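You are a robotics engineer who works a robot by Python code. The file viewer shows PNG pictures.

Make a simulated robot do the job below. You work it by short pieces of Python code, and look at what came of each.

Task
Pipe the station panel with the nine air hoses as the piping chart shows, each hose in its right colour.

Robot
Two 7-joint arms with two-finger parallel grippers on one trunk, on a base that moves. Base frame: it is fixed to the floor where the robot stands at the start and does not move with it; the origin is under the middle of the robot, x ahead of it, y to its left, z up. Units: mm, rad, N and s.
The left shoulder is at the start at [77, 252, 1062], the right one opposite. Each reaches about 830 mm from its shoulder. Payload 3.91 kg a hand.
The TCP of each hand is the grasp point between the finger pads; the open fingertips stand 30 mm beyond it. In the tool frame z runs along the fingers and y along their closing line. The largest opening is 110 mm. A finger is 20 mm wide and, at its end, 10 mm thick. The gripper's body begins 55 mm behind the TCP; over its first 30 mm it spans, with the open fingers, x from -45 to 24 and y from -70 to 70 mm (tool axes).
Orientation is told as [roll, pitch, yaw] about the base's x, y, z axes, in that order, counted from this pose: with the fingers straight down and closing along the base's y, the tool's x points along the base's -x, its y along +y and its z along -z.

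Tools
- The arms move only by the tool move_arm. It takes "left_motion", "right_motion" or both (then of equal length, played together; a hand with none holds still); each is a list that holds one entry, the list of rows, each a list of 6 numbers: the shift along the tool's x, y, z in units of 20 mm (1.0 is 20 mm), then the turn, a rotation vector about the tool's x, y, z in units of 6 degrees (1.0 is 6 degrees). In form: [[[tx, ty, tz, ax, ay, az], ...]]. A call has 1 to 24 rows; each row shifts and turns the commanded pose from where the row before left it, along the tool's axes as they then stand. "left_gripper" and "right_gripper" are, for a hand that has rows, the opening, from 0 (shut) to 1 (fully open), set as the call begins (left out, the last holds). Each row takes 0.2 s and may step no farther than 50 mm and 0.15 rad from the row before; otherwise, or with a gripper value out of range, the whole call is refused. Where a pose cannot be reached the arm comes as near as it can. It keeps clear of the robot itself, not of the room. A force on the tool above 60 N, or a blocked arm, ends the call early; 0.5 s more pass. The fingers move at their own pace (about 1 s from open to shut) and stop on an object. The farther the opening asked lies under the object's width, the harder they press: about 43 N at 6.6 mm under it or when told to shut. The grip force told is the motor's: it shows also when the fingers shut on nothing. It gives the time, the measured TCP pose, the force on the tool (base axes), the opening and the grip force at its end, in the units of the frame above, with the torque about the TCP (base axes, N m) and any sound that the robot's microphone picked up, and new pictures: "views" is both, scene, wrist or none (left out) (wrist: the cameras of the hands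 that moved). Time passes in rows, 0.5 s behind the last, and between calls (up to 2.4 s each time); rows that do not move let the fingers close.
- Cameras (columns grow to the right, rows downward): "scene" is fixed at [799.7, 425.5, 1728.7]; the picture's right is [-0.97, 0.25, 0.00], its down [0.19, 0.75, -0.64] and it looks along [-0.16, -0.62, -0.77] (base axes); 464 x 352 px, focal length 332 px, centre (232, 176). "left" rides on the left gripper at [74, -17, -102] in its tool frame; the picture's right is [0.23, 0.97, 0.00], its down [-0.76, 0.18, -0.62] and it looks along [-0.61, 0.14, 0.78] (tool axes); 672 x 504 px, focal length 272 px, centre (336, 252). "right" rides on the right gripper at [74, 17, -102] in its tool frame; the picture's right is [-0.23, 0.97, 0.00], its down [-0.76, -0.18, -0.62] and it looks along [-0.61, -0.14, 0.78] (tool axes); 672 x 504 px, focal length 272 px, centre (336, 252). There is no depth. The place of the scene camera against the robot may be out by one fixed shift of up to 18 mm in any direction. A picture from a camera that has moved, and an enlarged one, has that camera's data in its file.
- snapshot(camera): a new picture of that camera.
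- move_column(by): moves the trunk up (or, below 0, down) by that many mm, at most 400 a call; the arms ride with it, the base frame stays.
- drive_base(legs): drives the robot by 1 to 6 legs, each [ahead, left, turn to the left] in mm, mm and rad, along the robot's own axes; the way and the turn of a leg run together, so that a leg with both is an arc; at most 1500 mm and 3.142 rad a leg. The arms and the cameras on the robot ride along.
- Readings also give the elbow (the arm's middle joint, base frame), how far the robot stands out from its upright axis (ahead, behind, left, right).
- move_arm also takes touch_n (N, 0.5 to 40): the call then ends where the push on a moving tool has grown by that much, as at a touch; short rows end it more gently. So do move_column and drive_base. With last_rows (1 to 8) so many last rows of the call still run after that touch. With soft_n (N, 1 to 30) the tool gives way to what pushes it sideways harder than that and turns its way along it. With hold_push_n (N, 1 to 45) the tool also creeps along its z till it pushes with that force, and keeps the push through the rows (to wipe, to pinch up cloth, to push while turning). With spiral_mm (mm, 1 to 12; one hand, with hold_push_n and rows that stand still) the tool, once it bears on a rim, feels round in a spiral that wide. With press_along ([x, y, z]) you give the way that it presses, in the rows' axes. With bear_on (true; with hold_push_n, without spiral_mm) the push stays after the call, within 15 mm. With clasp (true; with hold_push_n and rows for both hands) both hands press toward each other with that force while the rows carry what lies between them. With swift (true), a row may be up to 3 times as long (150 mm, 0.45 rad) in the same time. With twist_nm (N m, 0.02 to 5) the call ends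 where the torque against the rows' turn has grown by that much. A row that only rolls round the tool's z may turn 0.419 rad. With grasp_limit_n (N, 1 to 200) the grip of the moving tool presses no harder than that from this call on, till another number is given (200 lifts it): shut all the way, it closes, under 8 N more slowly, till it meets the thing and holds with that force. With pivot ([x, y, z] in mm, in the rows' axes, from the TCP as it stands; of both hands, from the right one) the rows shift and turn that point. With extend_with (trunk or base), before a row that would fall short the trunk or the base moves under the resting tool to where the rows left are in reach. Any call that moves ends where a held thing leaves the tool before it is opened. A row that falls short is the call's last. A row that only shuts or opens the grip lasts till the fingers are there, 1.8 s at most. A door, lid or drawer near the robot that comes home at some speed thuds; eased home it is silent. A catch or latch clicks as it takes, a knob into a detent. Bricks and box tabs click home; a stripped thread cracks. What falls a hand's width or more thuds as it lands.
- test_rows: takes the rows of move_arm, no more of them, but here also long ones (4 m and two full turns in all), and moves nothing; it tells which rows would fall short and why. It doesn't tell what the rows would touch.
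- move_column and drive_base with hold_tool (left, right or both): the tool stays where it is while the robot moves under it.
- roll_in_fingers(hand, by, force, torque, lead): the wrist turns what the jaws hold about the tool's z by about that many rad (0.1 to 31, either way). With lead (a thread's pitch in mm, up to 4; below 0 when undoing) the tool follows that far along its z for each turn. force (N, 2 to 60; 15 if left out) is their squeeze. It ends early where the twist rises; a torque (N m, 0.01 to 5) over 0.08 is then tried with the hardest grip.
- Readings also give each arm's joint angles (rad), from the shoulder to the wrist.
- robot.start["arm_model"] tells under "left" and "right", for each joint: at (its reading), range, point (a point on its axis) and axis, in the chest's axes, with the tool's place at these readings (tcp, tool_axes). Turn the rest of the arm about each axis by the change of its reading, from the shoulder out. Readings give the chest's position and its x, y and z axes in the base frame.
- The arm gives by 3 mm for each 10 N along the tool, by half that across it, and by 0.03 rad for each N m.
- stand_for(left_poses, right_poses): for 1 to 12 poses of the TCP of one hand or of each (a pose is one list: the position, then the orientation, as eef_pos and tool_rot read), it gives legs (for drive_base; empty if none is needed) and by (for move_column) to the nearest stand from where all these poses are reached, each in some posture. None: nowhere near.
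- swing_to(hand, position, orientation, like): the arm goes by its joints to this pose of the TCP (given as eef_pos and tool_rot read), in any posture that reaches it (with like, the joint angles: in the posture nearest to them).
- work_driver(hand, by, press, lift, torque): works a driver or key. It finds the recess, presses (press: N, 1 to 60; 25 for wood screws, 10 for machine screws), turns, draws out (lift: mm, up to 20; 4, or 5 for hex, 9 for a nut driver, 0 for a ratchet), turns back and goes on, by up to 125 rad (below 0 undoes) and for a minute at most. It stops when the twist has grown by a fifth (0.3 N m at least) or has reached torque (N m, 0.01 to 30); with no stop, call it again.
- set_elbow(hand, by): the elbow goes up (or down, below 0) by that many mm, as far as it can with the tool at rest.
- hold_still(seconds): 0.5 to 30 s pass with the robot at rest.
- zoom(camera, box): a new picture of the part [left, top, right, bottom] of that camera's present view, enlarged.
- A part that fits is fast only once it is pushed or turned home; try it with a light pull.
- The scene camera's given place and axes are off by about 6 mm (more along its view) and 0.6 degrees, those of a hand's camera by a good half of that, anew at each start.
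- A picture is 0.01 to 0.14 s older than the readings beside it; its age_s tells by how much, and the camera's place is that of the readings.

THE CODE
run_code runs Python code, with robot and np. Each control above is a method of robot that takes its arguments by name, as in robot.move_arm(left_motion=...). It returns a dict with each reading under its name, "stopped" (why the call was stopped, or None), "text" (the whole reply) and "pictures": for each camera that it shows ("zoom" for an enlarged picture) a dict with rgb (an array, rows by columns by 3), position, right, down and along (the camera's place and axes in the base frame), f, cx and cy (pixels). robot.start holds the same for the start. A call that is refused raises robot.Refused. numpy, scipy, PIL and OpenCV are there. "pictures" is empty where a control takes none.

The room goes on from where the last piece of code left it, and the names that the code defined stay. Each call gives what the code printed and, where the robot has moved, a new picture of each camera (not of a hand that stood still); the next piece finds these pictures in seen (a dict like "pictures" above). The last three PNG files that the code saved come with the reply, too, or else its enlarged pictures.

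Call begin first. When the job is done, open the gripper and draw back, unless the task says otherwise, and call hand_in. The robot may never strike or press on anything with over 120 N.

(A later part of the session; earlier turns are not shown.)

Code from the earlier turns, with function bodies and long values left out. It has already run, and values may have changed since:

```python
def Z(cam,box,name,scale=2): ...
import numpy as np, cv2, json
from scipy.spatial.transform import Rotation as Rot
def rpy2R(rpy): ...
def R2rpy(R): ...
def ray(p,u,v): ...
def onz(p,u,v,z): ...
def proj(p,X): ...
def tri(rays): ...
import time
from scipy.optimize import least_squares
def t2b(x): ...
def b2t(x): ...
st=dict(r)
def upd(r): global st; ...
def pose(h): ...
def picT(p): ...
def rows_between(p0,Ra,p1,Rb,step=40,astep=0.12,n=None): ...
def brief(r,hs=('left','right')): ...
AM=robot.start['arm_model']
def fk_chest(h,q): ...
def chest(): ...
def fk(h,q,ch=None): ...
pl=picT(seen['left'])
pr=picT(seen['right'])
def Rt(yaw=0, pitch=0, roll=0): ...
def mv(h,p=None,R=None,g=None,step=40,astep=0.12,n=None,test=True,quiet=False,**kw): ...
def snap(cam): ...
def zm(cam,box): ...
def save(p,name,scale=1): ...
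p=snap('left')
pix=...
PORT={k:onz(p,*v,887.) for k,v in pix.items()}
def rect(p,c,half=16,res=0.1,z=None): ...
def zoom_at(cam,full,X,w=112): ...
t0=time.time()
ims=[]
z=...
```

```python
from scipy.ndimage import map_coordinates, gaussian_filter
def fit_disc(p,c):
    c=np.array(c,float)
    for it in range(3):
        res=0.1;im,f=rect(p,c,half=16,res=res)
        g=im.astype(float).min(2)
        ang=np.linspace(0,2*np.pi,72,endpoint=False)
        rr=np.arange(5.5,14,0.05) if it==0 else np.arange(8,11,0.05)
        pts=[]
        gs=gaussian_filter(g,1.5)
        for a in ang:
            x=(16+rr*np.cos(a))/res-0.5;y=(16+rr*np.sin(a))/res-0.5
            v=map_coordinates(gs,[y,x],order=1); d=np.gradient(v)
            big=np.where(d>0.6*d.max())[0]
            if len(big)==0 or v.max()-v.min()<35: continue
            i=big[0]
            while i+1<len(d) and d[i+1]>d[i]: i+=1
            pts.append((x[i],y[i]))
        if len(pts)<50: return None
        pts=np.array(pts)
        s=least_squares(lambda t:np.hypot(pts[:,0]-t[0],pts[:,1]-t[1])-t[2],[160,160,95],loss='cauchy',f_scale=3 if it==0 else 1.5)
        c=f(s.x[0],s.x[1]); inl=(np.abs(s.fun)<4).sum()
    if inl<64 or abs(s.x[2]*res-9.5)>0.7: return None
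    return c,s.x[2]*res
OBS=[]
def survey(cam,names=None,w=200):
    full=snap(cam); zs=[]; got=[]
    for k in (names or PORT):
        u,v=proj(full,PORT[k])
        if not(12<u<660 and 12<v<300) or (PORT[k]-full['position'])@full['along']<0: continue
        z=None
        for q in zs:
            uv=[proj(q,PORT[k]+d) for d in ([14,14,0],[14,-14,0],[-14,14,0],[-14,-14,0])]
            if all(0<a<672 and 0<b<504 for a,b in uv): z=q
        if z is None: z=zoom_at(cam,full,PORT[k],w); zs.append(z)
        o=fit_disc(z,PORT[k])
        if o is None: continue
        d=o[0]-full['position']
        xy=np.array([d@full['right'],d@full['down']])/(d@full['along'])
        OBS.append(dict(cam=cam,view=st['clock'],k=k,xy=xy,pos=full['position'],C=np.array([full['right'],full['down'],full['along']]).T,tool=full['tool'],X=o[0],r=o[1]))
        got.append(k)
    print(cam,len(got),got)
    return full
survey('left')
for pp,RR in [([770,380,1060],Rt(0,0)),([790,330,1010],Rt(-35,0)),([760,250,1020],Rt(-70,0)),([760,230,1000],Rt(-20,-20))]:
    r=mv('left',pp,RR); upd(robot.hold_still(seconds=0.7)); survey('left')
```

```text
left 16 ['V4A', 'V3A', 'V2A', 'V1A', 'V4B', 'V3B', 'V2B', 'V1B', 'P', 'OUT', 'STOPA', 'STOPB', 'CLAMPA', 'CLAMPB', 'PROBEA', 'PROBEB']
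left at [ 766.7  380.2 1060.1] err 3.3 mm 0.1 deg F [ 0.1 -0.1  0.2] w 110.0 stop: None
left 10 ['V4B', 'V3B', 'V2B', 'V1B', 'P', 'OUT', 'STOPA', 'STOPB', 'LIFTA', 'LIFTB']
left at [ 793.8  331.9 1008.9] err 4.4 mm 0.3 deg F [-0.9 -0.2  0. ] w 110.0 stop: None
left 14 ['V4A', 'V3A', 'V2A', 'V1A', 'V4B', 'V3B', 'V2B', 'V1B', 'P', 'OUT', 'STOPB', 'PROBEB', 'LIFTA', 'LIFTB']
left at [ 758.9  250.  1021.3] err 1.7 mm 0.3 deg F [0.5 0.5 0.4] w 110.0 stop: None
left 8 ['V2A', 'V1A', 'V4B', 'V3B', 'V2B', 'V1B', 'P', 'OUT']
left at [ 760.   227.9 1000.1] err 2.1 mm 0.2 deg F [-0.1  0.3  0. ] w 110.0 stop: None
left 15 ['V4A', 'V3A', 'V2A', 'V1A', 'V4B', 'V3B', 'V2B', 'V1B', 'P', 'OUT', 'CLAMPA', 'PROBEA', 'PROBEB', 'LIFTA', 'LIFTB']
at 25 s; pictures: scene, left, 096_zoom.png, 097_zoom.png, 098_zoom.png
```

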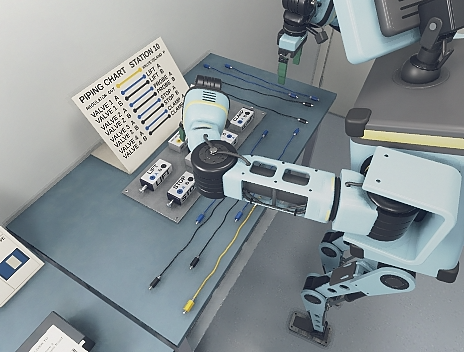

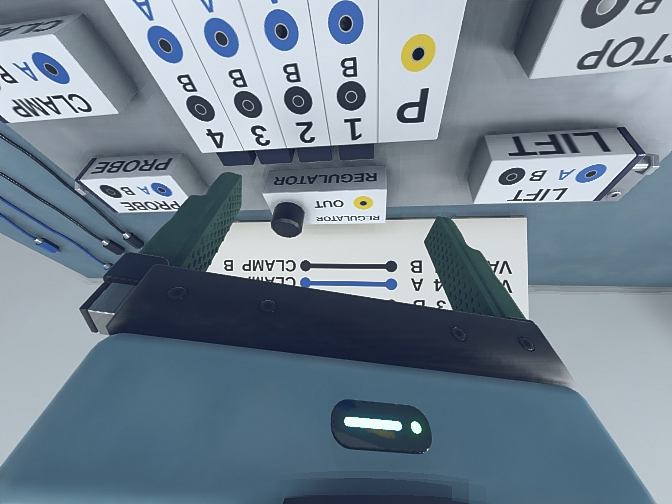

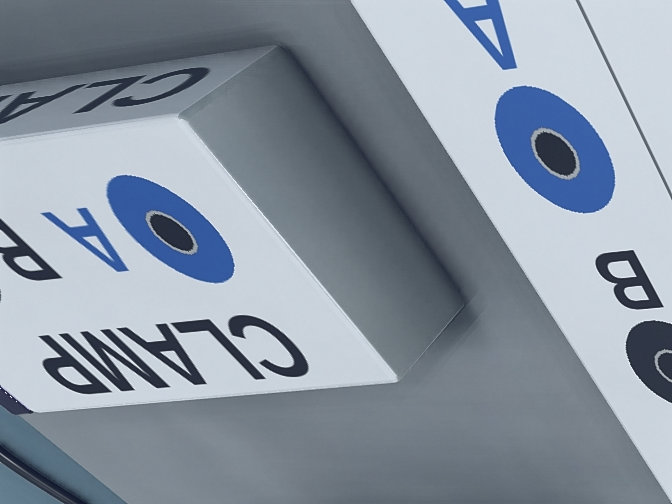

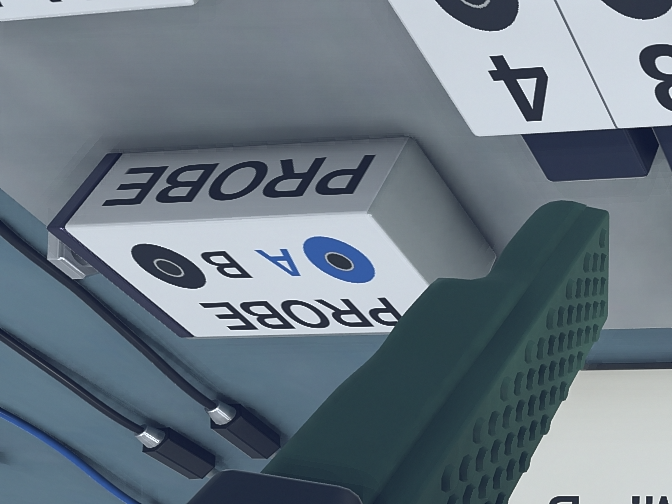

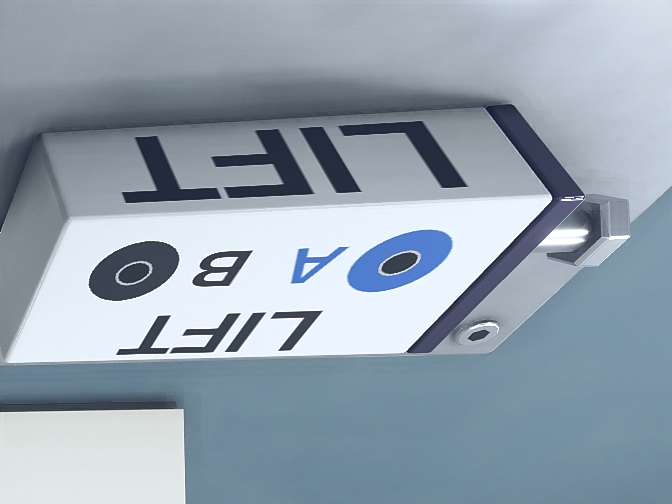

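```python
for pp,RR in [([760,300,1000],Rt(-90,-15)),([720,400,1000],Rt(15,0))]:
    r=mv('left',pp,RR); upd(robot.hold_still(seconds=0.7)); survey('left')
r=mv('left',[600,520,1100],Rt()); 
brief(r)
for pp,RR in [([740,130,1050],Rt(0,0)),([770,0,1040],Rt(0,0)),([790,50,1010],Rt(35,0)),([760,120,1020],Rt(70,0)),([760,150,1000],Rt(20,-20)),([740,60,1000],Rt(90,-15))]:
    r=mv('right',pp,RR); upd(robot.hold_still(seconds=0.7)); f=survey('right')
save(f,'z1.png')
```

```text
left at [760.3 298.4 996.5] err 3.9 mm 0.4 deg F [-0.2 -0.5 -0.4] w 110.0 stop: None
left 1 ['P']
left at [719.8 402.2 998.5] err 2.6 mm 0.1 deg F [ 0.   0.7 -0.1] w 110.0 stop: None
left 8 ['V2B', 'V1B', 'P', 'OUT', 'STOPA', 'STOPB', 'LIFTA', 'LIFTB']
left at [ 599.1  518.4 1098.9] err 2.1 mm 0.2 deg F [-0.1  0.5  0.7] w 110.0 stop: None
left: p=[ 599.1  518.4 1098.9] z=[-0.0, 0.0, -1.0] y=[0.0, 1.0, 0.0] F=[-0.1  0.5  0.7] w=110.0 g=0.0 q=[2.01, 1.06, -1.55, 1.88, 1.69, -1.69, 0.8]
right: p=[ 558.7    7.9 1166.5] z=[0.0, 0.0, -1.0] y=[-0.03, 1.0, 0.0] F=[-1.   0.   0.2] w=110.0 g=0.0 q=[1.81, 0.72, -1.06, 2.05, -1.38, 2.01, -1.78]
stopped=None t=34.4
right at [ 739.4  130.4 1047.9] err 2.2 mm 0.3 deg F [-0.  -0.1 -0.7] w 110.0 stop: None
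right 2 ['LIFTA', 'LIFTB']
right at [ 771.2   -1.4 1040. ] err 1.9 mm 0.2 deg F [-0.8  0.9  0. ] w 110.0 stop: None
right 1 ['OUT']
right at [ 786.8   49.9 1012.1] err 3.8 mm 1.4 deg F [-0.3  0.   0.4] w 110.0 stop: None
right 0 []
right at [ 785.1   48.5 1012.7] err 76.2 mm 36.4 deg F [0.3 0.4 0.6] w 110.0 stop: None
right 5 ['V3A', 'V4B', 'V3B', 'V2B', 'V1B']
right at [ 759.8  149.9 1000.7] err 0.7 mm 0.5 deg F [-0.2 -0.9 -0.2] w 110.0 stop: None
right 3 ['OUT', 'LIFTA', 'LIFTB']
right at [ 752.1  111.8 1000.2] err 53.2 mm 39.2 deg F [-0.3  0.4  0.1] w 110.0 stop: None
right 7 ['V3A', 'V2A', 'V1A', 'V3B', 'V2B', 'OUT', 'LIFTB']
at 47 s; pictures: scene, right, left, z1.png
```

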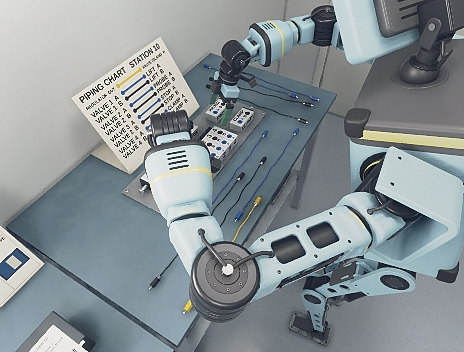

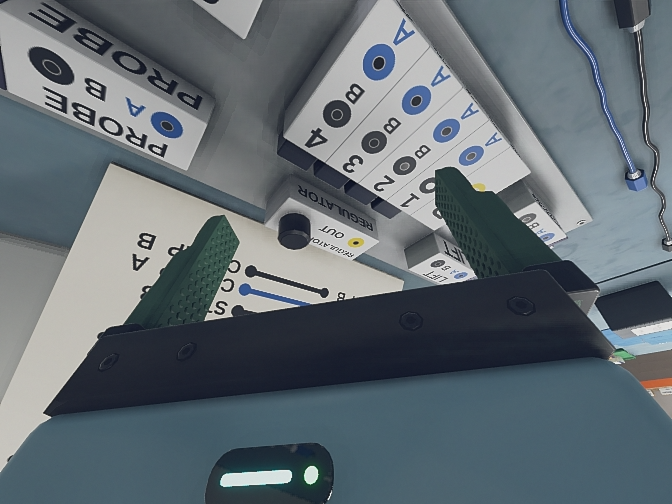

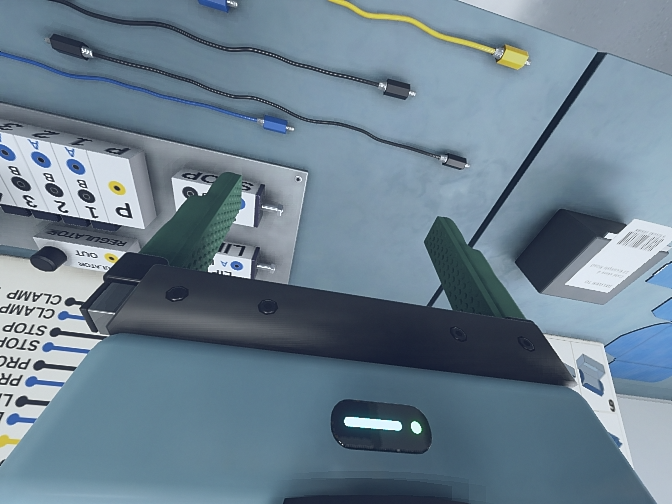

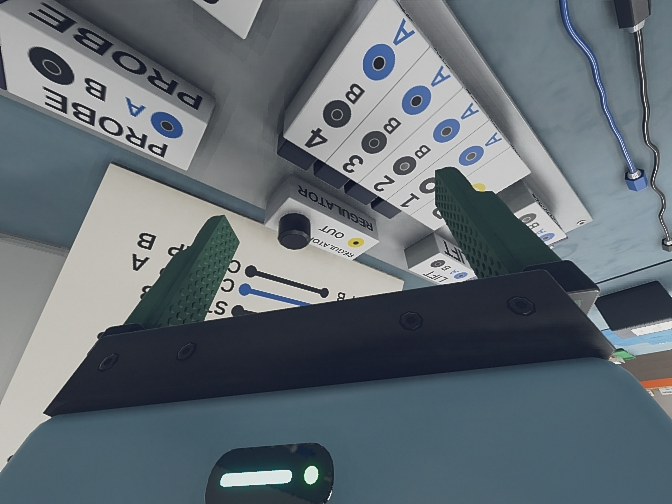

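```python
brief(r)
def mv(h,p=None,R=None,g=None,step=40,astep=0.12,n=None,test=True,quiet=False,settle=2,**kw):
    p0,Ra=pose(h)
    p=p0 if p is None else np.array(p,float); R=Ra if R is None else R
    rows=rows_between(p0,Ra,p,R,step,astep,n)
    if test:
        tr=robot.test_rows(**{h+'_motion':[rows_between(p0,Ra,p,R,step,astep,min(len(rows),24))]})['text']
        if not tr.startswith('every row is in reach'): raise RuntimeError(h+' '+str(p)+' '+tr)
    rows=rows+[[0.]*6]*settle
    out=None
    for i in range(0,len(rows),24):
        a={h+'_motion':[rows[i:i+24]]}
        if g is not None: a[h+'_gripper']=g
        out=upd(robot.move_arm(**a,**kw))
        if out['stopped']: break
    p1,R1=pose(h)
    e=np.linalg.norm(p1-p);ea=np.degrees(Rot.from_matrix(R1.T@R).magnitude())
    if not quiet or out['stopped'] or e>5 or ea>2: print(h,'at',p1,'err',p1-p,'%.1f deg'%(ea),'F',b2t(st[h+'_ft_force']),'w',st[h+'_gripper_width'],'stop:',out['stopped'])
    return out
_fit0=fit_disc
def coarse_disc(p,c,half=26):
    res=0.25;im,f=rect(p,c,half=half,res=res)
    g=im.astype(np.float32).min(2)
    n=int(11.5/res);yy,xx=np.mgrid[-n:n+1,-n:n+1]*res;rr=np.hypot(xx,yy)
    T=np.zeros_like(rr,dtype=np.float32);inn=(rr>5.5)&(rr<9);out=(rr>10)&(rr<11.5)
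    T[inn]=-1/inn.sum();T[out]=1/out.sum()
    m=cv2.matchTemplate(g,T,cv2.TM_CCORR); j,i=np.unravel_index(m.argmax(),m.shape)
    return f(i+n,j+n)
def fit_disc(p,c): return _fit0(p,coarse_disc(p,c))
OBS=[o for o in OBS if o['cam']=='left']
f=survey('right',w=260)
for o in OBS:
    if o['cam']=='right': print(o['k'],o['X']-PORT[o['k']],round(o['r'],2))
save(f,'z1.png')
```

```text
left: p=[ 599.7  519.7 1097.3] z=[-0.0, 0.0, -1.0] y=[0.0, 1.0, 0.0] F=[-0.4  0.1  0. ] w=110.0 g=0.1 q=[2.04, 1.06, -1.58, 1.88, 1.7, -1.68, 0.8]
right: p=[ 752.   111.9 1000.4] z=[0.2, 0.23, -0.95] y=[-0.78, 0.63, -0.01] F=[0.4 0.3 0.7] w=110.0 g=0.0 q=[1.87, 0.44, -1.69, 1.42, -1.6, 1.15, -3.01]
stopped=None t=46.7
right 12 ['V4A', 'V3A', 'V2A', 'V1A', 'V4B', 'V3B', 'V2B', 'OUT', 'PROBEA', 'PROBEB', 'LIFTA', 'LIFTB']
V4A [-4.4 -4.7  0. ] 9.99
V3A [-3.7 -3.   0. ] 9.98
V2A [-4.1 -1.4  0. ] 9.93
V1A [-3.3  0.8  0. ] 9.92
V4B [-2.7 -4.9  0. ] 10.0
V3B [-2.7 -3.1  0. ] 9.97
V2B [-2.  -1.9  0. ] 9.93
OUT [ 3.  -0.6  0. ] 9.85
PROBEA [ 0.7 -9.3  0. ] 9.92
PROBEB [ -0.2 -12.3   0. ] 9.93
LIFTA [3.5 6.3 0. ] 9.77
LIFTB [2.6 2.7 0. ] 9.84
at 47 s; pictures: z1.png
```

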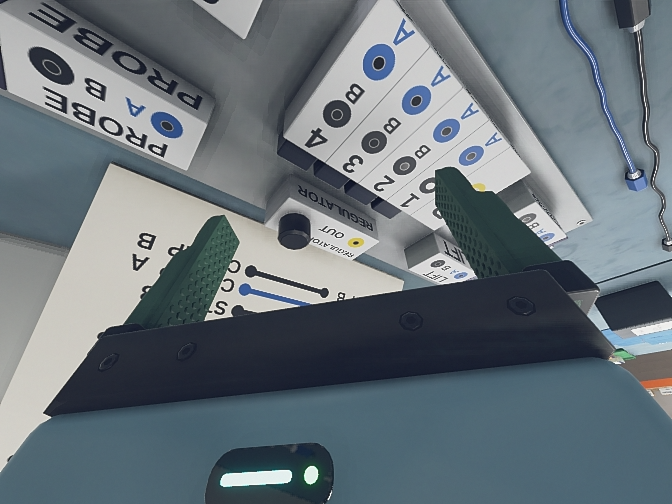

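```python
for pp,RR in [([760,150,1000],Rt(20,-20)),([740,130,1050],Rt(0,0)),([770,0,1040],Rt(0,0)),([790,50,1010],Rt(25,0)),([740,100,1010],Rt(-40,0)),([740,150,1020],Rt(-80,0)),([730,100,1020],Rt(-60,-15))]:
    try: r=mv('right',pp,RR)
    except RuntimeError as e: print(e); continue
    upd(robot.hold_still(seconds=0.7)); f=survey('right',w=260)
save(f,'z1.png')
```

```text
right at [759.3 149.  998.3] err [-0.7 -1.  -1.7] 0.3 deg F [-0.1  0.1 -0.3] w 110.0 stop: None
right 11 ['V1A', 'V4B', 'V3B', 'V2B', 'V1B', 'P', 'OUT', 'STOPB', 'PROBEB', 'LIFTA', 'LIFTB']
right at [ 739.4  129.1 1050.8] err [-0.6 -0.9  0.8] 0.3 deg F [0.5 0.4 0.3] w 110.0 stop: None
right 15 ['V4A', 'V3A', 'V2A', 'V1A', 'V4B', 'V3B', 'V2B', 'V1B', 'P', 'STOPB', 'CLAMPA', 'CLAMPB', 'PROBEA', 'LIFTA', 'LIFTB']
right at [ 771.1   -2.1 1042.7] err [ 1.1 -2.1  2.7] 0.1 deg F [-0.4  0.1 -0.3] w 110.0 stop: None
right 9 ['V4B', 'V3B', 'V2B', 'V1B', 'OUT', 'CLAMPA', 'CLAMPB', 'PROBEA', 'PROBEB']
right at [ 787.7   53.5 1007.3] err [-2.3  3.5 -2.7] 0.3 deg F [-0.4 -1.1 -0.2] w 110.0 stop: None
right 12 ['V4A', 'V3A', 'V2A', 'V1A', 'V4B', 'V3B', 'V2B', 'V1B', 'P', 'PROBEA', 'PROBEB', 'LIFTB']
right at [ 741.6   99.1 1011.3] err [ 1.6 -0.9  1.3] 0.4 deg F [-0.3  0.   0.1] w 110.0 stop: None
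right 9 ['V4A', 'V3A', 'V4B', 'V3B', 'V2B', 'OUT', 'CLAMPA', 'PROBEA', 'PROBEB']
right at [ 738.9  148.  1019.9] err [-1.1 -2.  -0.1] 0.3 deg F [ 0.1 -0.   0.1] w 110.0 stop: None
right 10 ['V4A', 'V3A', 'V2A', 'V1A', 'V4B', 'V3B', 'V2B', 'CLAMPA', 'CLAMPB', 'PROBEA']
right at [ 729.7  101.3 1021.2] err [-0.3  1.3  1.2] 0.4 deg F [ 0.8 -0.   0.3] w 110.0 stop: None
right 6 ['V4A', 'V4B', 'CLAMPA', 'CLAMPB', 'PROBEA', 'PROBEB']
at 63 s; pictures: scene, right, z1.png
```

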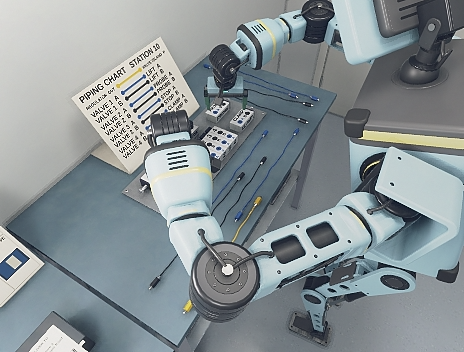

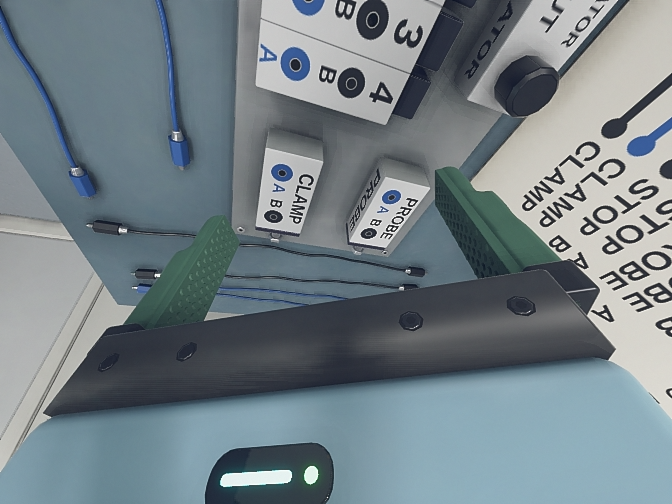

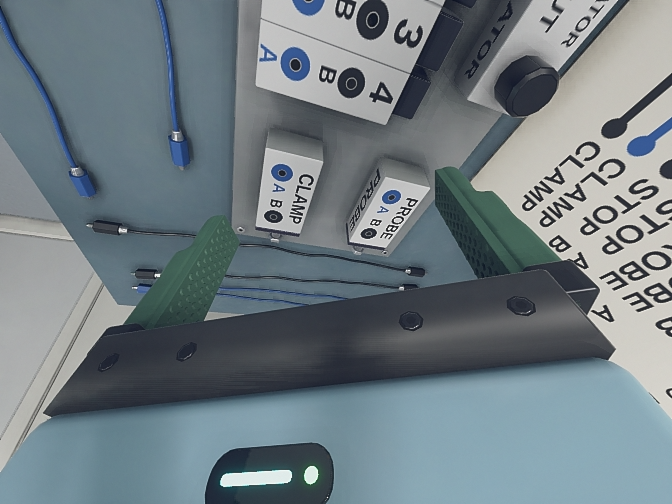

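```python
names=list(PORT)
def bundle(sp=1.0,sr=0.003,verbose=True):
    views=sorted({(o['cam'],o['view']) for o in OBS}); vi={v:i for i,v in enumerate(views)}
    K=np.array([names.index(o['k']) for o in OBS]);V=np.array([vi[(o['cam'],o['view'])] for o in OBS]);H=np.array([o['cam']=='right' for o in OBS]).astype(int)
    XY=np.array([o['xy'] for o in OBS]);POS=np.array([o['pos'] for o in OBS]);C=np.array([o['C'] for o in OBS]);TP=np.array([o['tool'][0] for o in OBS])
    P0=np.array([PORT[k] for k in names])
    def un(x): return x[:54].reshape(18,3),x[54:66].reshape(2,6),x[66:68],x[68:].reshape(-1,6)
    def res(x):
        dP,cam,df,dv=un(x)
        pos=POS+np.einsum('nij,nj->ni',C,cam[H,:3]);CC=C@Rot.from_rotvec(cam[H,3:]/1000).as_matrix()
        Rv=Rot.from_rotvec(dv[V,3:]/1000).as_matrix()
        pos=TP+dv[V,:3]+np.einsum('nij,nj->ni',Rv,pos-TP);CC=Rv@CC
        d=np.einsum('nji,nj->ni',CC,P0[K]+dP[K]-pos)
        e=(d[:,:2]/d[:,2:]*(1+df[H,None]/1000)-XY)*272/0.15
        return np.concatenate([e.ravel(),(dv[:,:3]/sp).ravel(),(dv[:,3:]/(sr*1000)).ravel(),(cam[:,:3]/5).ravel(),(cam[:,3:]/8).ravel(),df/5])
    s=least_squares(res,np.zeros(68+6*len(views)),loss='soft_l1',f_scale=2)
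    dP,cam,df,dv=un(s.x)
    cov=np.linalg.inv(s.jac.T@s.jac);sd=np.sqrt(np.diag(cov))
    if verbose:
        print('px rms',np.sqrt(np.mean(s.fun[:2*len(OBS)]**2))*0.15)
        print('cam',cam,'\nsd',sd[54:66],'df',df)
        for v,d in zip(views,dv): print(v,d)
        for i,k in enumerate(names): print(k,P0[i]+dP[i],sd[3*i:3*i+3])
    return {k:P0[i]+dP[i] for i,k in enumerate(names)},cam,df
Pn,CAM,DF=bundle()
```

```text
px rms 0.011271824259582258
cam [[-2.4  0.8 -8.1 -0.4 -3.5  5.8]
 [ 4.7 -0.5  3.8 -2.2 -1.6 -0.8]] 
sd [0.8 1.4 1.5 2.  2.5 2.6 0.6 1.4 1.4 1.7 2.4 2.4] df [-0.1  0.1]
('left', 15.6) [-2.1  1.   0.2  0.6  0.9 -0. ]
('left', 17.8) [-0.4  0.5  0.6  0.9 -0.6  0.6]
('left', 20.3) [ 0.2 -0.3 -0.6  0.2  0.6 -0.7]
('left', 22.5) [ 0.4 -0.4 -1.2 -0.2  0.1  0.6]
('left', 25.4) [-0.8 -0.4  0.7 -0.4 -0.6 -0.8]
('left', 28.7) [-1.4 -0.8  0.6 -0.9  1.3 -0.1]
('left', 32.9) [ 0.3  0.2  0.   0.5  1.  -1. ]
('right', 46.7) [ 0.2 -0.5  0.1 -0.1 -1.3 -0.3]
('right', 48.9) [ 0.9 -0.8 -0.5 -2.2 -1.2 -1.5]
('right', 51.0) [ 0.3 -0.1  0.3  0.3  0.9 -0.6]
('right', 53.3) [ 0.7  0.1  0.2  0.8 -0.1 -0.7]
('right', 55.5) [ 0.3 -0.1  0.2  0.4  0.4  0.9]
('right', 58.7) [ 0.   0.9 -0.1  0.6 -0.5  0.7]
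('right', 61.2) [ 1.2 -0.1 -0.1 -0.9 -0.8 -0.2]
('right', 63.4) [-0.4  0.7 -0.4  1.   0.2  0.3]
V4A [706.3 122.9 892.3] [0.5 0.5 1.8]
V3A [706.8 158.9 892.3] [0.5 0.5 1.8]
V2A [707.3 194.8 892.2] [0.5 0.5 1.8]
V1A [707.8 230.8 892.2] [0.5 0.5 1.8]
V4B [745.3 122.3 892.3] [0.5 0.5 1.8]
V3B [745.8 158.3 892.3] [0.5 0.5 1.8]
V2B [746.3 194.3 892.2] [0.5 0.5 1.8]
V1B [746.8 230.3 892.2] [0.5 0.5 1.8]
P [726.4 270.6 892.1] [0.5 0.6 1.8]
OUT [849.9 232.8 892.2] [0.6 0.6 1.8]
STOPA [715.4 415.9 891.9] [0.8 1.  1.9]
STOPB [714.6 357.8 892. ] [0.7 0.8 1.8]
CLAMPA [710.   35.8 892.4] [0.6 0.7 1.8]
CLAMPB [709.2 -22.2 892.5] [0.8 0.9 1.9]
PROBEA [820.1  34.2 892.4] [0.7 0.7 1.8]
PROBEB [819.3 -23.8 892.4] [0.8 0.9 1.8]
LIFTA [825.4 414.3 892. ] [0.9 1.  1.9]
LIFTB [824.6 356.3 892.1] [0.7 0.8 1.8]
at 63 s; pictures: none, as the robot has not moved
```

```python
PORT=Pn
def corr(p):
    if p.get('corr') or p['cam']=='scene': return p
    q=dict(p);i=int(p['cam']=='right');C=np.array([p['right'],p['down'],p['along']]).T
    q['position']=p['position']+C@CAM[i,:3];C=C@Rot.from_rotvec(CAM[i,3:]/1000).as_matrix()
    q['right'],q['down'],q['along']=C.T;q['corr']=True
    return q
class Arm:
    def __init__(s,h):
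        m=AM[h];s.ax=np.array(m['axis']);s.ax/=np.linalg.norm(s.ax,axis=1)[:,None];s.pt=np.array(m['point']);s.at=np.array(m['at']);s.lo,s.hi=np.array(m['range']).T
        s.tcp=np.array(m['tcp']);s.R=Rot.from_matrix(np.array(m['tool_axes']).T).as_matrix()
        s.K=np.array([[[0,-a[2],a[1]],[a[2],0,-a[0]],[-a[1],a[0],0]] for a in s.ax]);s.K2=s.K@s.K
    def fk(s,q):
        R=np.eye(3);t=np.zeros(3);P=np.zeros((7,3));A=np.zeros((7,3));d=q-s.at
        for i in range(7):
            P[i]=R@s.pt[i]+t;A[i]=R@s.ax[i]
            R=R@(np.eye(3)+np.sin(d[i])*s.K[i]+(1-np.cos(d[i]))*s.K2[i]);t=P[i]-R@s.pt[i]
        return R@s.tcp+t,R@s.R,P,A
    def ik(s,p,R,q,it=60,null=0.15):
        q=np.array(q,float);mid=(s.lo+s.hi)/2;hw=(s.hi-s.lo)/2
        for k in range(it):
            pp,RR,P,A=s.fk(q)
            e=np.concatenate([(p-pp)/300,cv2.Rodrigues(R@RR.T)[0].ravel()])
            J=np.vstack([np.cross(A,pp-P).T/300,A.T]);Ji=J.T@np.linalg.inv(J@J.T+1e-3*np.eye(6))
            g=-((q-mid)/hw)**5*null*(k<it-8)
            dq=Ji@e+(np.eye(7)-Ji@J)@g*3;dq*=min(1,0.4/np.abs(dq).max())
            q=np.clip(q+dq,s.lo,s.hi)
        return q,np.linalg.norm(e)*300,np.minimum(q-s.lo,s.hi-q).min()
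ARM={h:Arm(h) for h in ['left','right']}
rng=np.random.default_rng(0)
def iks(h,p,R,ch=None,n=14):
    c,C=ch or chest();a=ARM[h];out=[]
    for i in range(n):
        q0=rng.uniform(a.lo,a.hi)*0.8; q0[:4]=[rng.uniform(.5,2.2),rng.uniform(0,1.2),rng.uniform(-1.8,0),1.6]
        q,e,m=a.ik(C.T@(p-c),C.T@R,q0)
        if e<1 and not any(np.abs(q-o[0]).max()<0.5 for o in out): out.append((q,m,c+C@a.fk(q)[2][3]))
    return sorted(out,key=lambda o:-o[1])
DN=np.array([0,0,-1.])
def hdir(deg): return np.array([np.cos(np.radians(deg)),np.sin(np.radians(deg)),0])
BETA=np.radians(45)
def R_pick(deg,opt='H',b=None):
    b=b or BETA;u=hdir(deg);z=np.cos(b)*u+np.sin(b)*DN;x=-np.sin(b)*u+np.cos(b)*DN
    if opt=='T':x=-x
    return np.array([x,np.cross(z,x),z]).T
def R_ins(deg,opt='H',b=None):  # deg: heading in which the fingers point
    b=b or BETA;f=hdir(deg);z=np.cos(b)*DN+np.sin(b)*f;x=-np.sin(b)*DN+np.cos(b)*f
    if opt=='T':x=-x
    return np.array([x,np.cross(z,x),z]).T
def show(h,G,R,lab,ch=None):
    o=iks(h,np.array(G)-32*R[:,2],R,ch)
    print(lab,h,len(o))
    for q,m,e in o[:3]: print('    ',np.round(q,2).tolist(),'m%.2f'%m,e)
for opt in 'HT':
    print('=====',opt)
    show('left',[516,668,855],R_pick(90,opt),'yel L end')
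    show('right',[511,280,855],R_pick(-90,opt),'yel R end')
    show('left',[511,280,855],R_pick(-90,opt),'yel R end')
    show('right',[620,0,855],R_pick(-90,opt),'blue R end')
    show('left',[620,420,855],R_pick(90,opt),'blue L end')
    show('left',[825,414,905],R_ins(0,opt),'LIFTA')
    show('right',[707,195,905],R_ins(0,opt),'V2A')
```

```text
===== H
yel L end left 4
     [0.39, -0.12, 0.29, 2.02, -0.88, -1.67, 0.95] m0.28 [252.8 406.4 889.5]
     [0.4, -0.14, 0.31, 2.02, 2.25, 1.65, -2.21] m0.26 [255.2 399.1 890.7]
     [1.65, 1.09, -1.98, 2.02, -2.35, 1.77, -0.49] m0.23 [ 352.4  722.8 1165.9]
yel R end right 0
yel R end left 3
     [1.0, 0.92, -1.21, 2.06, 1.47, -0.85, -0.74] m0.45 [ 335.7  687.6 1053. ]
     [1.03, 0.92, -1.25, 2.06, -1.67, 0.82, 2.41] m0.45 [ 338.8  688.9 1058.1]
     [2.04, 0.67, -2.53, 2.06, -0.22, 0.1, 1.35] m0.04 [ 454.9  637.6 1239.7]
blue R end right 2
     [1.82, 0.16, -2.16, 1.49, -1.71, 1.75, -0.17] m0.26 [ 540.2  -85.9 1184.9]
     [0.64, -0.39, -0.2, 1.49, -1.15, -1.99, 1.51] m0.01 [333.5  68.5 938.8]
blue L end left 4
     [1.82, 0.23, -2.16, 1.52, -1.8, 1.73, -0.25] m0.28 [ 517.1  496.7 1185.6]
     [1.68, 0.3, -1.94, 1.52, 1.17, -1.89, 2.84] m0.12 [ 506.1  517.2 1145. ]
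     [0.64, -0.34, -0.19, 1.52, -1.11, -1.94, 1.43] m0.06 [327.5 322.3 933.5]
LIFTA left 3
     [1.53, 0.66, -1.55, 1.53, 0.59, -0.95, -1.98] m0.98 [ 450.7  623.6 1125.8]
     [1.59, 0.66, -1.63, 1.53, -2.53, 0.92, 1.21] m0.33 [ 454.9  623.6 1138.9]
     [0.86, -0.36, 0.3, 1.53, -0.26, -1.22, 2.82] m0.04 [386.2 332.8 965.9]
V2A right 3
     [1.53, 0.24, -1.66, 1.74, 0.43, -1.49, -1.5] m0.51 [ 520.  -109.2 1104. ]
     [1.8, 0.18, -1.96, 1.74, -2.53, 1.35, 1.9] m0.34 [ 539.7  -89.2 1181.7]
     [0.59, -0.29, -0.53, 1.74, 2.64, 1.45, 0.48] m0.11 [319.7  44.2 922.4]
===== T
yel L end left 4
     [0.37, -0.04, 0.23, 2.02, -0.82, -1.74, -2.14] m0.27 [245.9 429.5 887.1]
     [0.42, -0.2, 0.36, 2.02, 2.21, 1.6, 0.89] m0.20 [261.4 382.1 894.4]
     [1.47, 1.11, -1.77, 2.02, 0.72, -1.83, -0.56] m0.17 [ 338.2  725.8 1144.2]
yel R end right 0
yel R end left 3
     [0.93, 0.9, -1.12, 2.06, 1.44, -0.9, 2.39] m0.45 [ 327.6  683.6 1040.5]
     [1.52, 0.93, -1.85, 2.06, -1.51, 0.51, -0.73] m0.45 [ 387.6  691.9 1134.7]
     [1.08, 0.93, -1.31, 2.06, -1.65, 0.79, -0.73] m0.45 [ 343.8  690.8 1066.1]
blue R end right 3
     [1.79, 0.18, -2.11, 1.49, 1.39, -1.78, -0.17] m0.22 [ 538.9  -91.6 1175.9]
     [1.77, 0.19, -2.08, 1.49, -1.78, 1.81, 2.96] m0.04 [ 537.9  -95.  1170.1]
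     [0.64, -0.38, -0.21, 1.49, -1.14, -2.0, -1.62] m0.01 [334.4  66.5 938.2]
blue L end left 4
     [1.78, 0.25, -2.1, 1.52, 1.3, -1.78, -0.26] m0.23 [ 514.7  503.  1174.9]
     [1.75, 0.27, -2.05, 1.52, -1.89, 1.81, 2.87] m0.13 [ 512.2  508.1 1165.5]
     [0.64, -0.33, -0.2, 1.52, -1.1, -1.95, -1.7] m0.06 [328.3 325.  932.8]
LIFTA left 2
     [1.16, 0.55, -0.96, 1.53, 0.43, -1.12, 0.81] m0.88 [ 420.9  597.1 1037.2]
     [1.67, 0.65, -1.75, 1.53, -2.51, 0.88, -1.86] m0.35 [ 460.5  622.  1156.6]
V2A right 2
     [0.98, 0.12, -1.03, 1.74, -0.04, -1.61, 1.06] m0.40 [432.1 -74.5 968.6]
     [0.67, -0.16, -0.65, 1.74, 2.76, 1.52, -2.52] m0.11 [348.1   7.5 922.8]
at 63 s; pictures: none, as the robot has not moved
```

```python
r=mv('right',[650,-50,1080],Rt(-30,0))
r=mv('left',[600,620,960],Rt(0,0)); upd(robot.hold_still(seconds=0.7))
f1=corr(snap('left')); save(f1,'z0.png')
za=corr(zoom_at('left',f1,[513,668,855],w=120)); save(za,'z1.png')
zb=corr(zoom_at('left',f1,[555,560,855],w=140)); save(zb,'z2.png')
```

```text
right at [ 650.1  -49.9 1078.5] err [ 0.1  0.1 -1.5] 0.4 deg F [ 0.1 -0.4  0.2] w 110.0 stop: None
left at [596.9 622.2 965.6] err [-3.1  2.2  5.6] 0.4 deg F [-0.1 -0.1 -0.2] w 110.0 stop: None
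at 67 s; pictures: scene, right, left, z0.png, z1.png, z2.png
```

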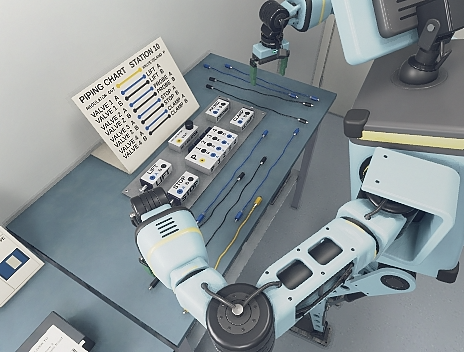

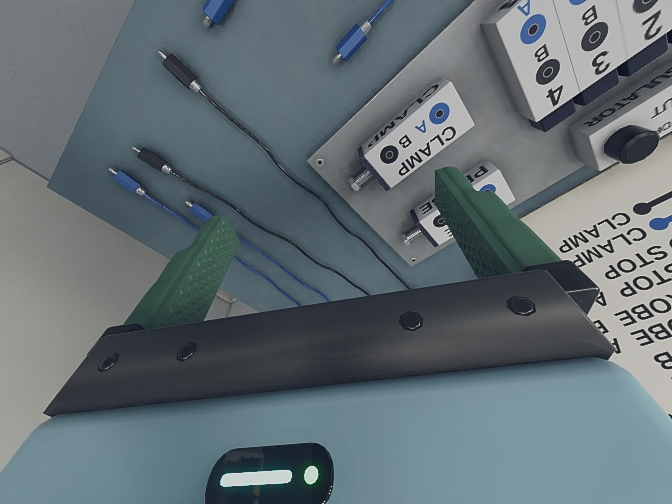

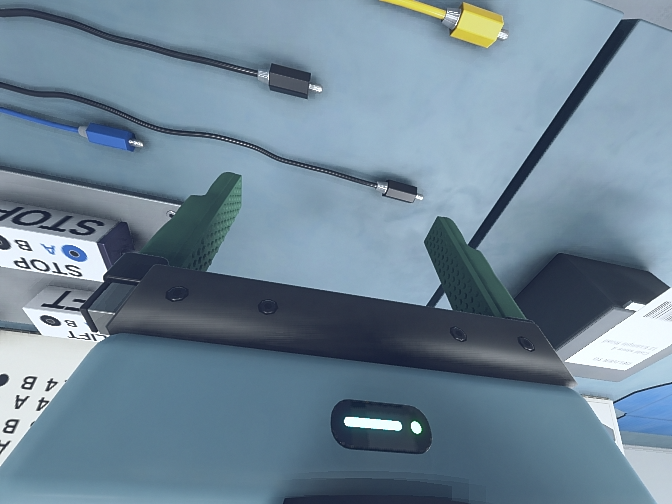

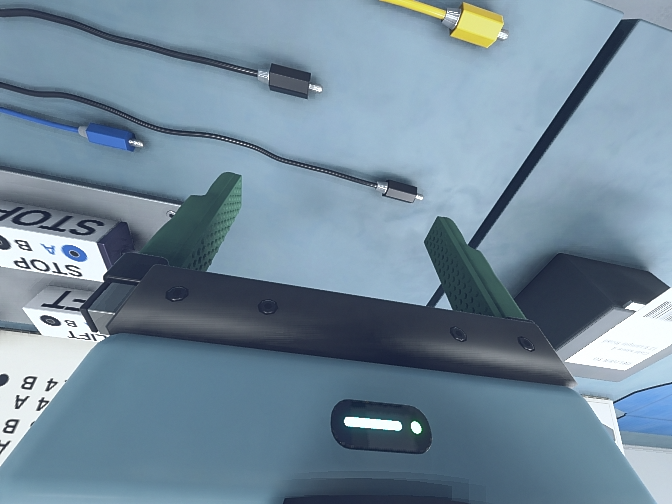

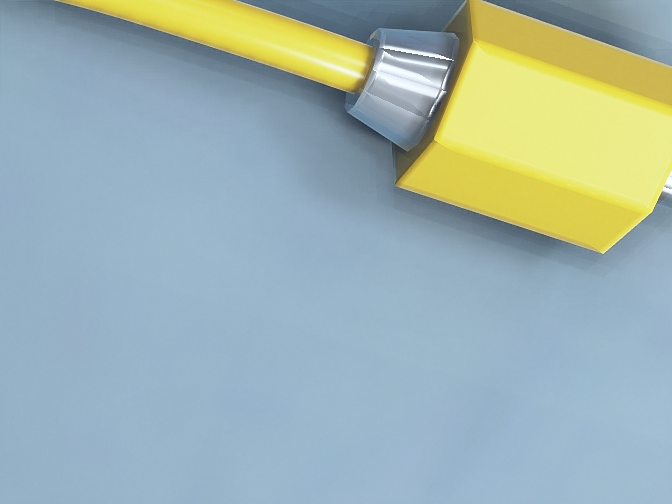

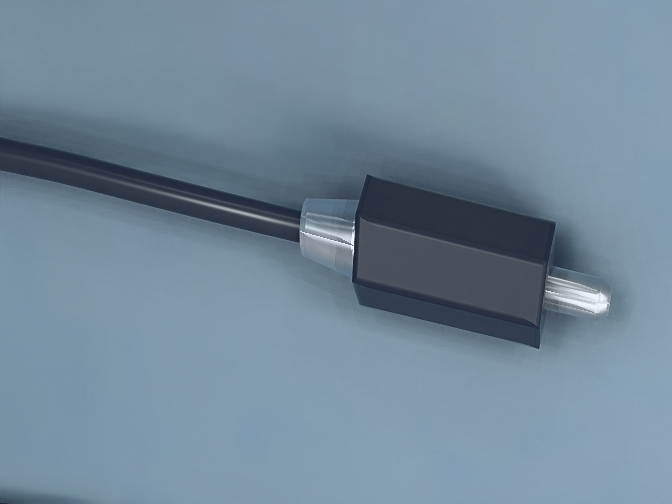

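```python
za=corr(zm('left',[420,0,532,84])); save(za,'z1.png')
r=mv('left',[540,720,960],Rt(-40,0)); upd(robot.hold_still(seconds=0.7))
f2=corr(snap('left'))
Y=onz(f1,478,24,857);K=onz(f1,290,80,857);print(Y,K)
zc=corr(zoom_at('left',f2,Y,w=112)); save(zc,'z2.png')
zd=corr(zoom_at('left',f2,K,w=112)); save(zd,'z3.png')
```

```text
left at [543.2 717.6 957.3] err [ 3.2 -2.4 -2.7] 0.4 deg F [-0.1  0.1 -0.6] w 110.0 stop: None
[497.3 685.2 857. ] [551.4 576.8 857. ]
at 70 s; pictures: scene, left, z1.png, z2.png, z3.png
```

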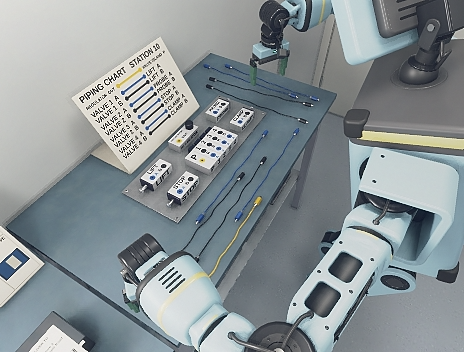

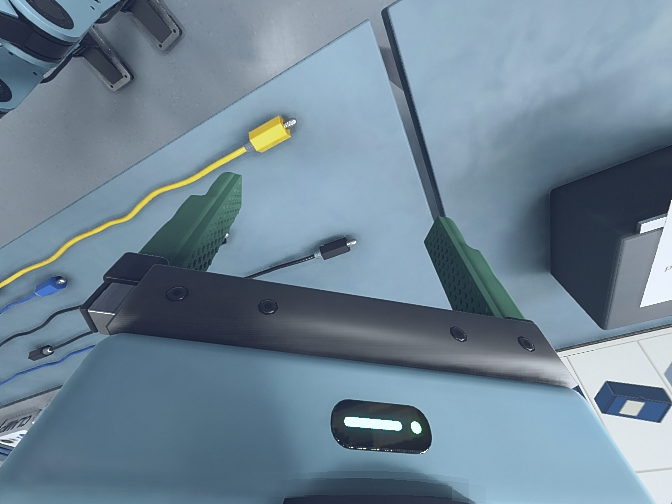

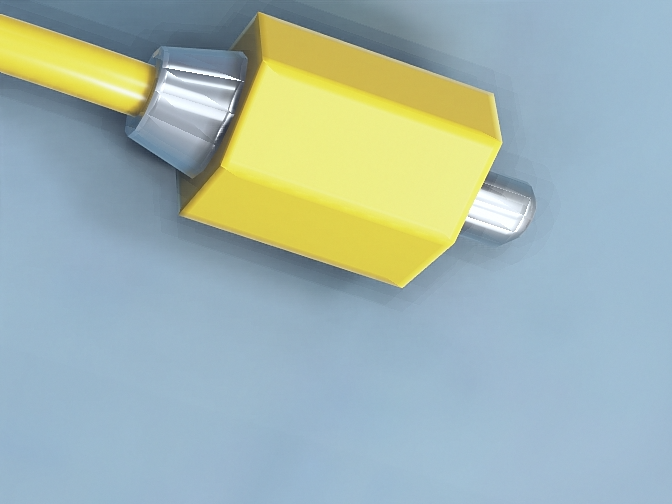

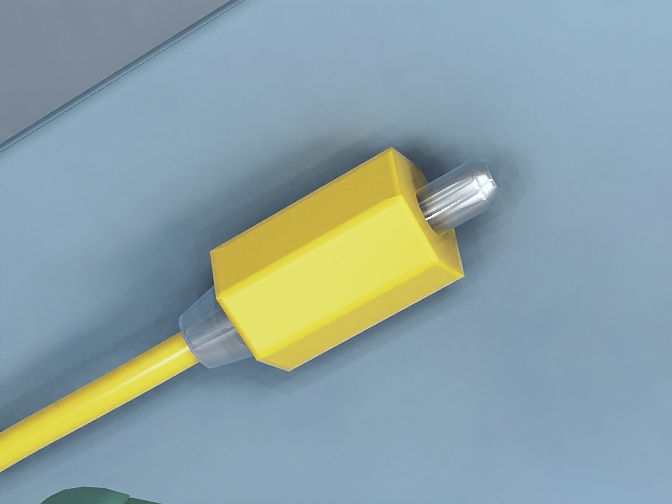

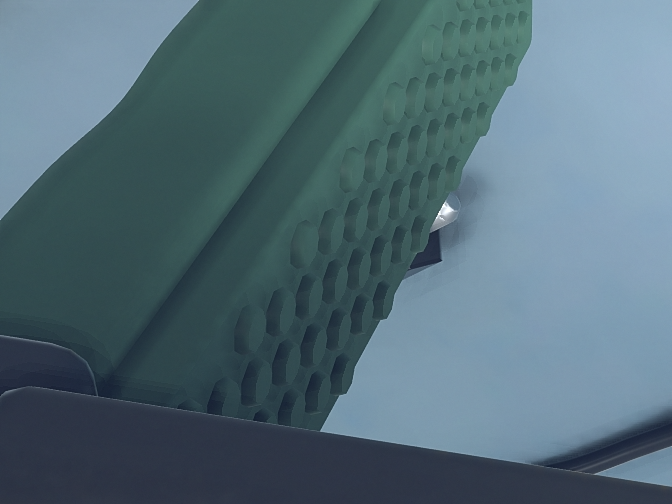

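```python
ca={'r1':(260,12),'r2':(265,59),'r3':(221,166),'r4':(180,214),'f1':(495,93),'f2':(502,143),'f3':(455,243),'f4':(403,288)}
cc={'r1':(210,250),'r2':(218,298),'r3':(257,359),'r4':(290,372),'f1':(392,148),'f2':(401,194),'f3':(440,261),'f4':(465,276)}
def hexpt(x,k):
    c=x[:3];u=hdir(x[3]);w=np.cross(-DN,u) # w = left of u
    ang=np.radians({'1':0,'2':60,'3':120,'4':180}[k[1]])
    return c+u*x[5]/2*(1 if k[0]=='f' else -1)+x[4]*(np.cos(ang)*w+np.sin(ang)*-DN)
def rs(x): return np.concatenate([proj(za,hexpt(x,k))-v for k,v in ca.items()]+[proj(zc,hexpt(x,k))-v for k,v in cc.items()])
s=least_squares(rs,[497,685,857,90,10,26]);print(np.round(s.x,2).tolist(),s.fun)
zc_=s.x[2]
print('tip',(onz(zc,497,181,zc_)-s.x[:3])@hdir(s.x[3]),'tipw',np.linalg.norm(onz(zc,450,172,zc_)-onz(zc,476,218,zc_)),'ferr',(onz(zc,192,345,zc_)-s.x[:3])@hdir(s.x[3]),'hose',np.linalg.norm(onz(zc,100,375,zc_)-onz(zc,118,406,zc_)))
cb={'r1':(367,175),'r2':(358,216),'r3':(352,281),'r4':(360,304),'f1':(556,222),'f2':(547,262),'f3':(538,325),'f4':(539,348)}
s2=least_squares(lambda x:np.concatenate([proj(zb,hexpt(x,k))-v for k,v in cb.items()]+[[(x[5]-s.x[5])*100]]),[551,576,857,90,10,26]);print(np.round(s2.x,2).tolist(),s2.fun)
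zc_=s2.x[2]
print('tip',(onz(zb,613,301,zc_)-s2.x[:3])@hdir(s2.x[3]),'tipw',np.linalg.norm(onz(zb,580,271,zc_)-onz(zb,576,315,zc_)),'ferr',(onz(zb,300,225,zc_)-s2.x[:3])@hdir(s2.x[3]),'hose',np.linalg.norm(onz(zb,250,200,zc_)-onz(zb,248,232,zc_)))
```

```text
[498.38, 684.48, 856.6, 89.11, 8.02, 25.98] [ 0.1  0.3 -0.5  1.8  1.2 -0.1 -0.2  1.5 -0.4  1.7  1.2  0.6 -0.2  0.9 -0.2  0.9 -0.1 -0.5 -1.9 -0.5 -0.3  0.1 -1.6 -1.9 -1.1 -2.2 -0.6 -0.1 -1.7
 -0.9 -1.  -0.6]
tip 22.124369586109516 tipw 5.668438833176631 ferr -21.962799100798957 hose 4.155781628589354
[552.56, 577.03, 856.27, 90.63, 7.87, 25.98] [ 0.6  0.4 -1.8 -1.5  0.9 -0.2  0.6  0.8 -0.8  0.7  0.1 -0.2  0.8  0.7 -0.2 -0.6 -0. ]
tip 22.584847715261272 tipw 5.525784051746337 ferr -21.8656169794603 hose 3.876974110577945
at 70 s; pictures: none, as the robot has not moved
```

```python
ZT=849.8; ZP=ZT+6.93
pl['cam']='left';pr['cam']='right';plc=corr(pl);prc=corr(pr)
for n,(a,b) in dict(yel=((509,160),(303,96)),blue2=((346,126),(48,38)),black1=((441,172),(194,108)),black2=((470,210),(257,146)),blue1=((366,188),(115,123))).items():
    A_,B_=onz(plc,*a,ZP),onz(plc,*b,ZP);print(n,A_,B_,np.linalg.norm(A_-B_))
for n,uv in dict(blue2R=(273,79),blue1R=(341,147),black1R=(430,84),black2R=(510,95),k3near=(223,92),k4near=(158,126),b3near=(123,127),b4near=(175,180),corner=(32,84),plateNR=(279,190),plateFR=(311,287)).items(): print(n,onz(prc,*uv,ZP))
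for n,uv in dict(k3far=(83,257),k4far=(60,258),b3far=(37,275)).items(): print(n,onz(plc,*uv,ZP))
def rectview(p,a0,a1,l0,l1,z,res=1.0):
    Lg,Ag=np.meshgrid(np.arange(l1,l0,-res),np.arange(a1,a0,-res))
    X=np.stack([Ag,Lg,np.full_like(Ag,z,dtype=float)],-1)-p['position']
    zz=X@p['along'];u=p['cx']+p['f']*(X@p['right'])/zz;v=p['cy']+p['f']*(X@p['down'])/zz
    u[zz<1]=-5
    return cv2.remap(p['rgb'],(u-0.5).astype(np.float32),(v-0.5).astype(np.float32),cv2.INTER_LINEAR)
save(np.vstack([rectview(plc,450,1150,-450,780,ZP,1.25),rectview(prc,450,1150,-450,780,ZP,1.25)]),'z1.png')
```

```text
yel [501.5 685.4 856.7] [495.1 302.7 856.7] 382.78777591022094
blue2 [520.8 381.1 856.7] [515.1 -61.5 856.7] 442.70913397366616
black1 [553.5 576.1 856.7] [556.9 133.9 856.7] 442.29179745723684
black2 [612.2 673.7 856.7] [592.3 237.9 856.7] 436.3295578119812
blue1 [619.8 450.  856.7] [614.2   3.9 856.7] 446.1420879325535
blue2R [514.9 -60.9 856.7]
blue1R [615.4   8.8 856.7]
black1R [559.3 136.  856.7]
black2R [592.5 239.8 856.7]
k3near [ 516.  -130.1  856.7]
k4near [ 537.1 -238.6  856.7]
b3near [ 528.7 -287.8  856.7]
b4near [ 614.8 -260.   856.7]
corner [ 459.8 -368.   856.7]
plateNR [ 663.4 -103.   856.7]
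plateFR [ 893.4 -108.5  856.7]
k3far [ 954.  -138.6  856.7]
k4far [ 971.  -192.   856.7]
b3far [1047.5 -267.2  856.7]
at 70 s; pictures: z1.png
```

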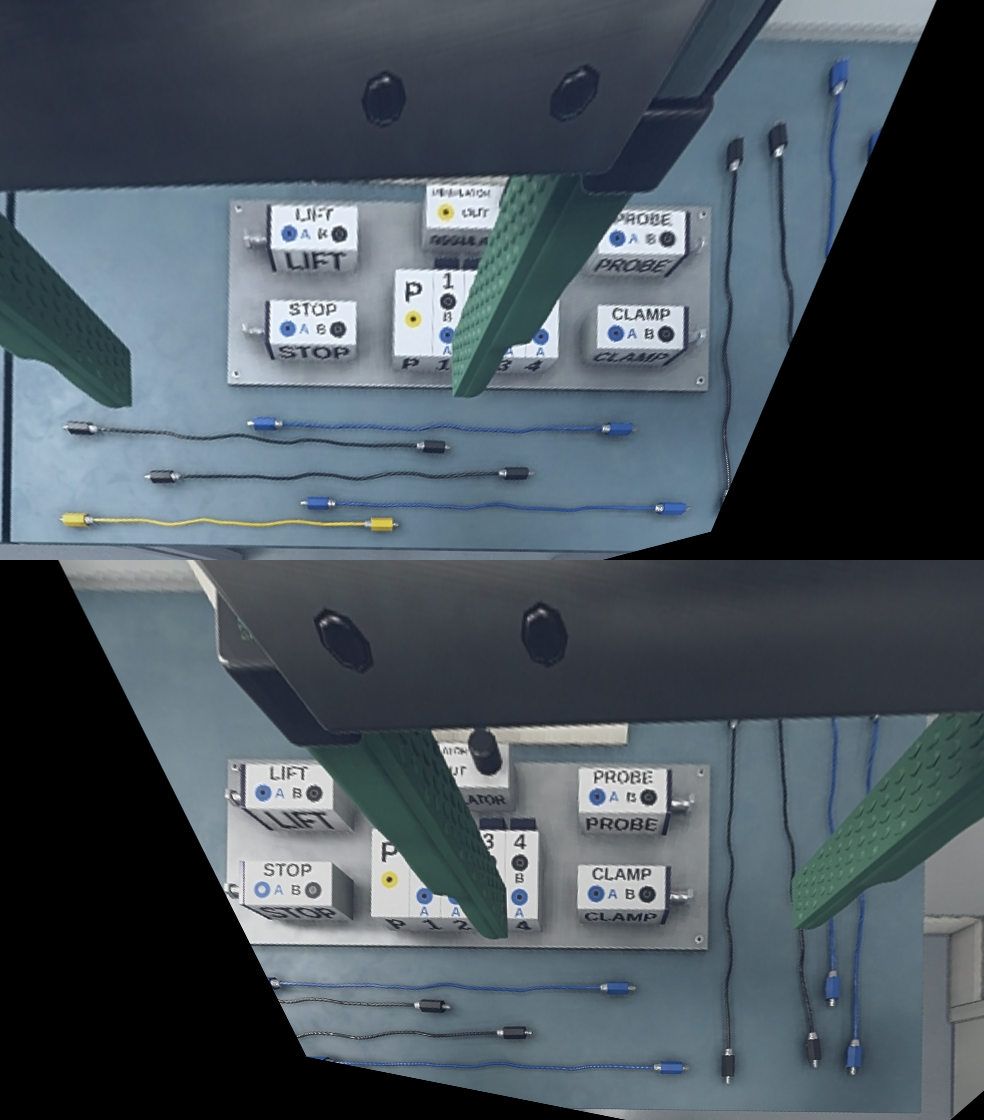

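```python
c,C=chest();print(c)
q0=np.array([1.6,0.6,-1.9,1.8,1.0,-1.8,-0.4])
R=R_pick(90,'T')
print('rows: ahead of chest; cols: left of chest centre')
ls=[100,150,200,250,300,350,400,500];print(ls)
for a in [280,330,380,430,480,530]:
    row=[]
    for l in ls:
        G=np.array([c[0]+a,c[1]+l,857]);q,e,m=ARM['left'].ik(C.T@(G-32*R[:,2]-c),C.T@R,q0,it=100)
        row.append('%.2f'%m if e<1 else ' -- ')
    print(a,row)
print('insertion heading 0')
R=R_ins(0,'T');q0=np.array([1.16,0.55,-0.96,1.53,0.43,-1.12,0.81])
ls=[-100,-50,0,50,100,150,200,300];print(ls)
for a in [380,430,480,530,580,680,750]:
    row=[]
    for l in ls:
        G=np.array([c[0]+a,c[1]+l,905]);q,e,m=ARM['left'].ik(C.T@(G-32*R[:,2]-c),C.T@R,q0,it=100)
        row.append('%.2f'%m if e<1 else ' -- ')
    print(a,row)
```

```text
[ 179.3  182.5 1221.6]
rows: ahead of chest; cols: left of chest centre
[100, 150, 200, 250, 300, 350, 400, 500]
280 ['0.23', '0.26', '0.27', '0.26', '0.22', '0.16', '0.10', '0.15']
330 ['0.21', '0.24', '0.26', '0.25', '0.22', '0.18', '0.15', '0.19']
380 ['0.19', '0.22', '0.24', '0.24', '0.22', '0.20', '0.19', '0.23']
430 ['0.16', '0.20', '0.23', '0.23', '0.23', '0.23', '0.23', '0.28']
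480 ['0.14', '0.18', '0.21', '0.23', '0.24', '0.25', '0.26', '0.32']
530 ['0.07', '0.17', '0.20', '0.23', '0.25', '0.27', '0.30', '0.37']
insertion heading 0
[-100, -50, 0, 50, 100, 150, 200, 300]
380 ['0.14', '0.21', '0.28', '0.27', '0.17', '0.09', '0.04', '0.04']
430 ['0.24', '0.28', '0.34', '0.35', '0.30', '0.23', '0.18', '0.18']
code17:27: RuntimeWarning: divide by zero encountered in scalar divide
  dq=Ji@e+(np.eye(7)-Ji@J)@g*3;dq*=min(1,0.4/np.abs(dq).max())
480 ['0.32', '0.35', '0.35', '0.38', '0.44', '0.38', '0.34', '0.34']
530 ['0.30', '0.45', '0.48', '0.50', '0.55', '0.55', '0.52', '0.51']
580 ['0.26', '0.41', '0.55', '0.62', '0.65', '0.70', '0.71', '0.70']
680 [' -- ', '0.22', '0.38', '0.52', '0.64', '0.75', '0.85', '1.02']
750 [' -- ', ' -- ', ' -- ', '0.26', '0.43', '0.55', '0.65', '0.80']
at 70 s; pictures: none, as the robot has not moved
```

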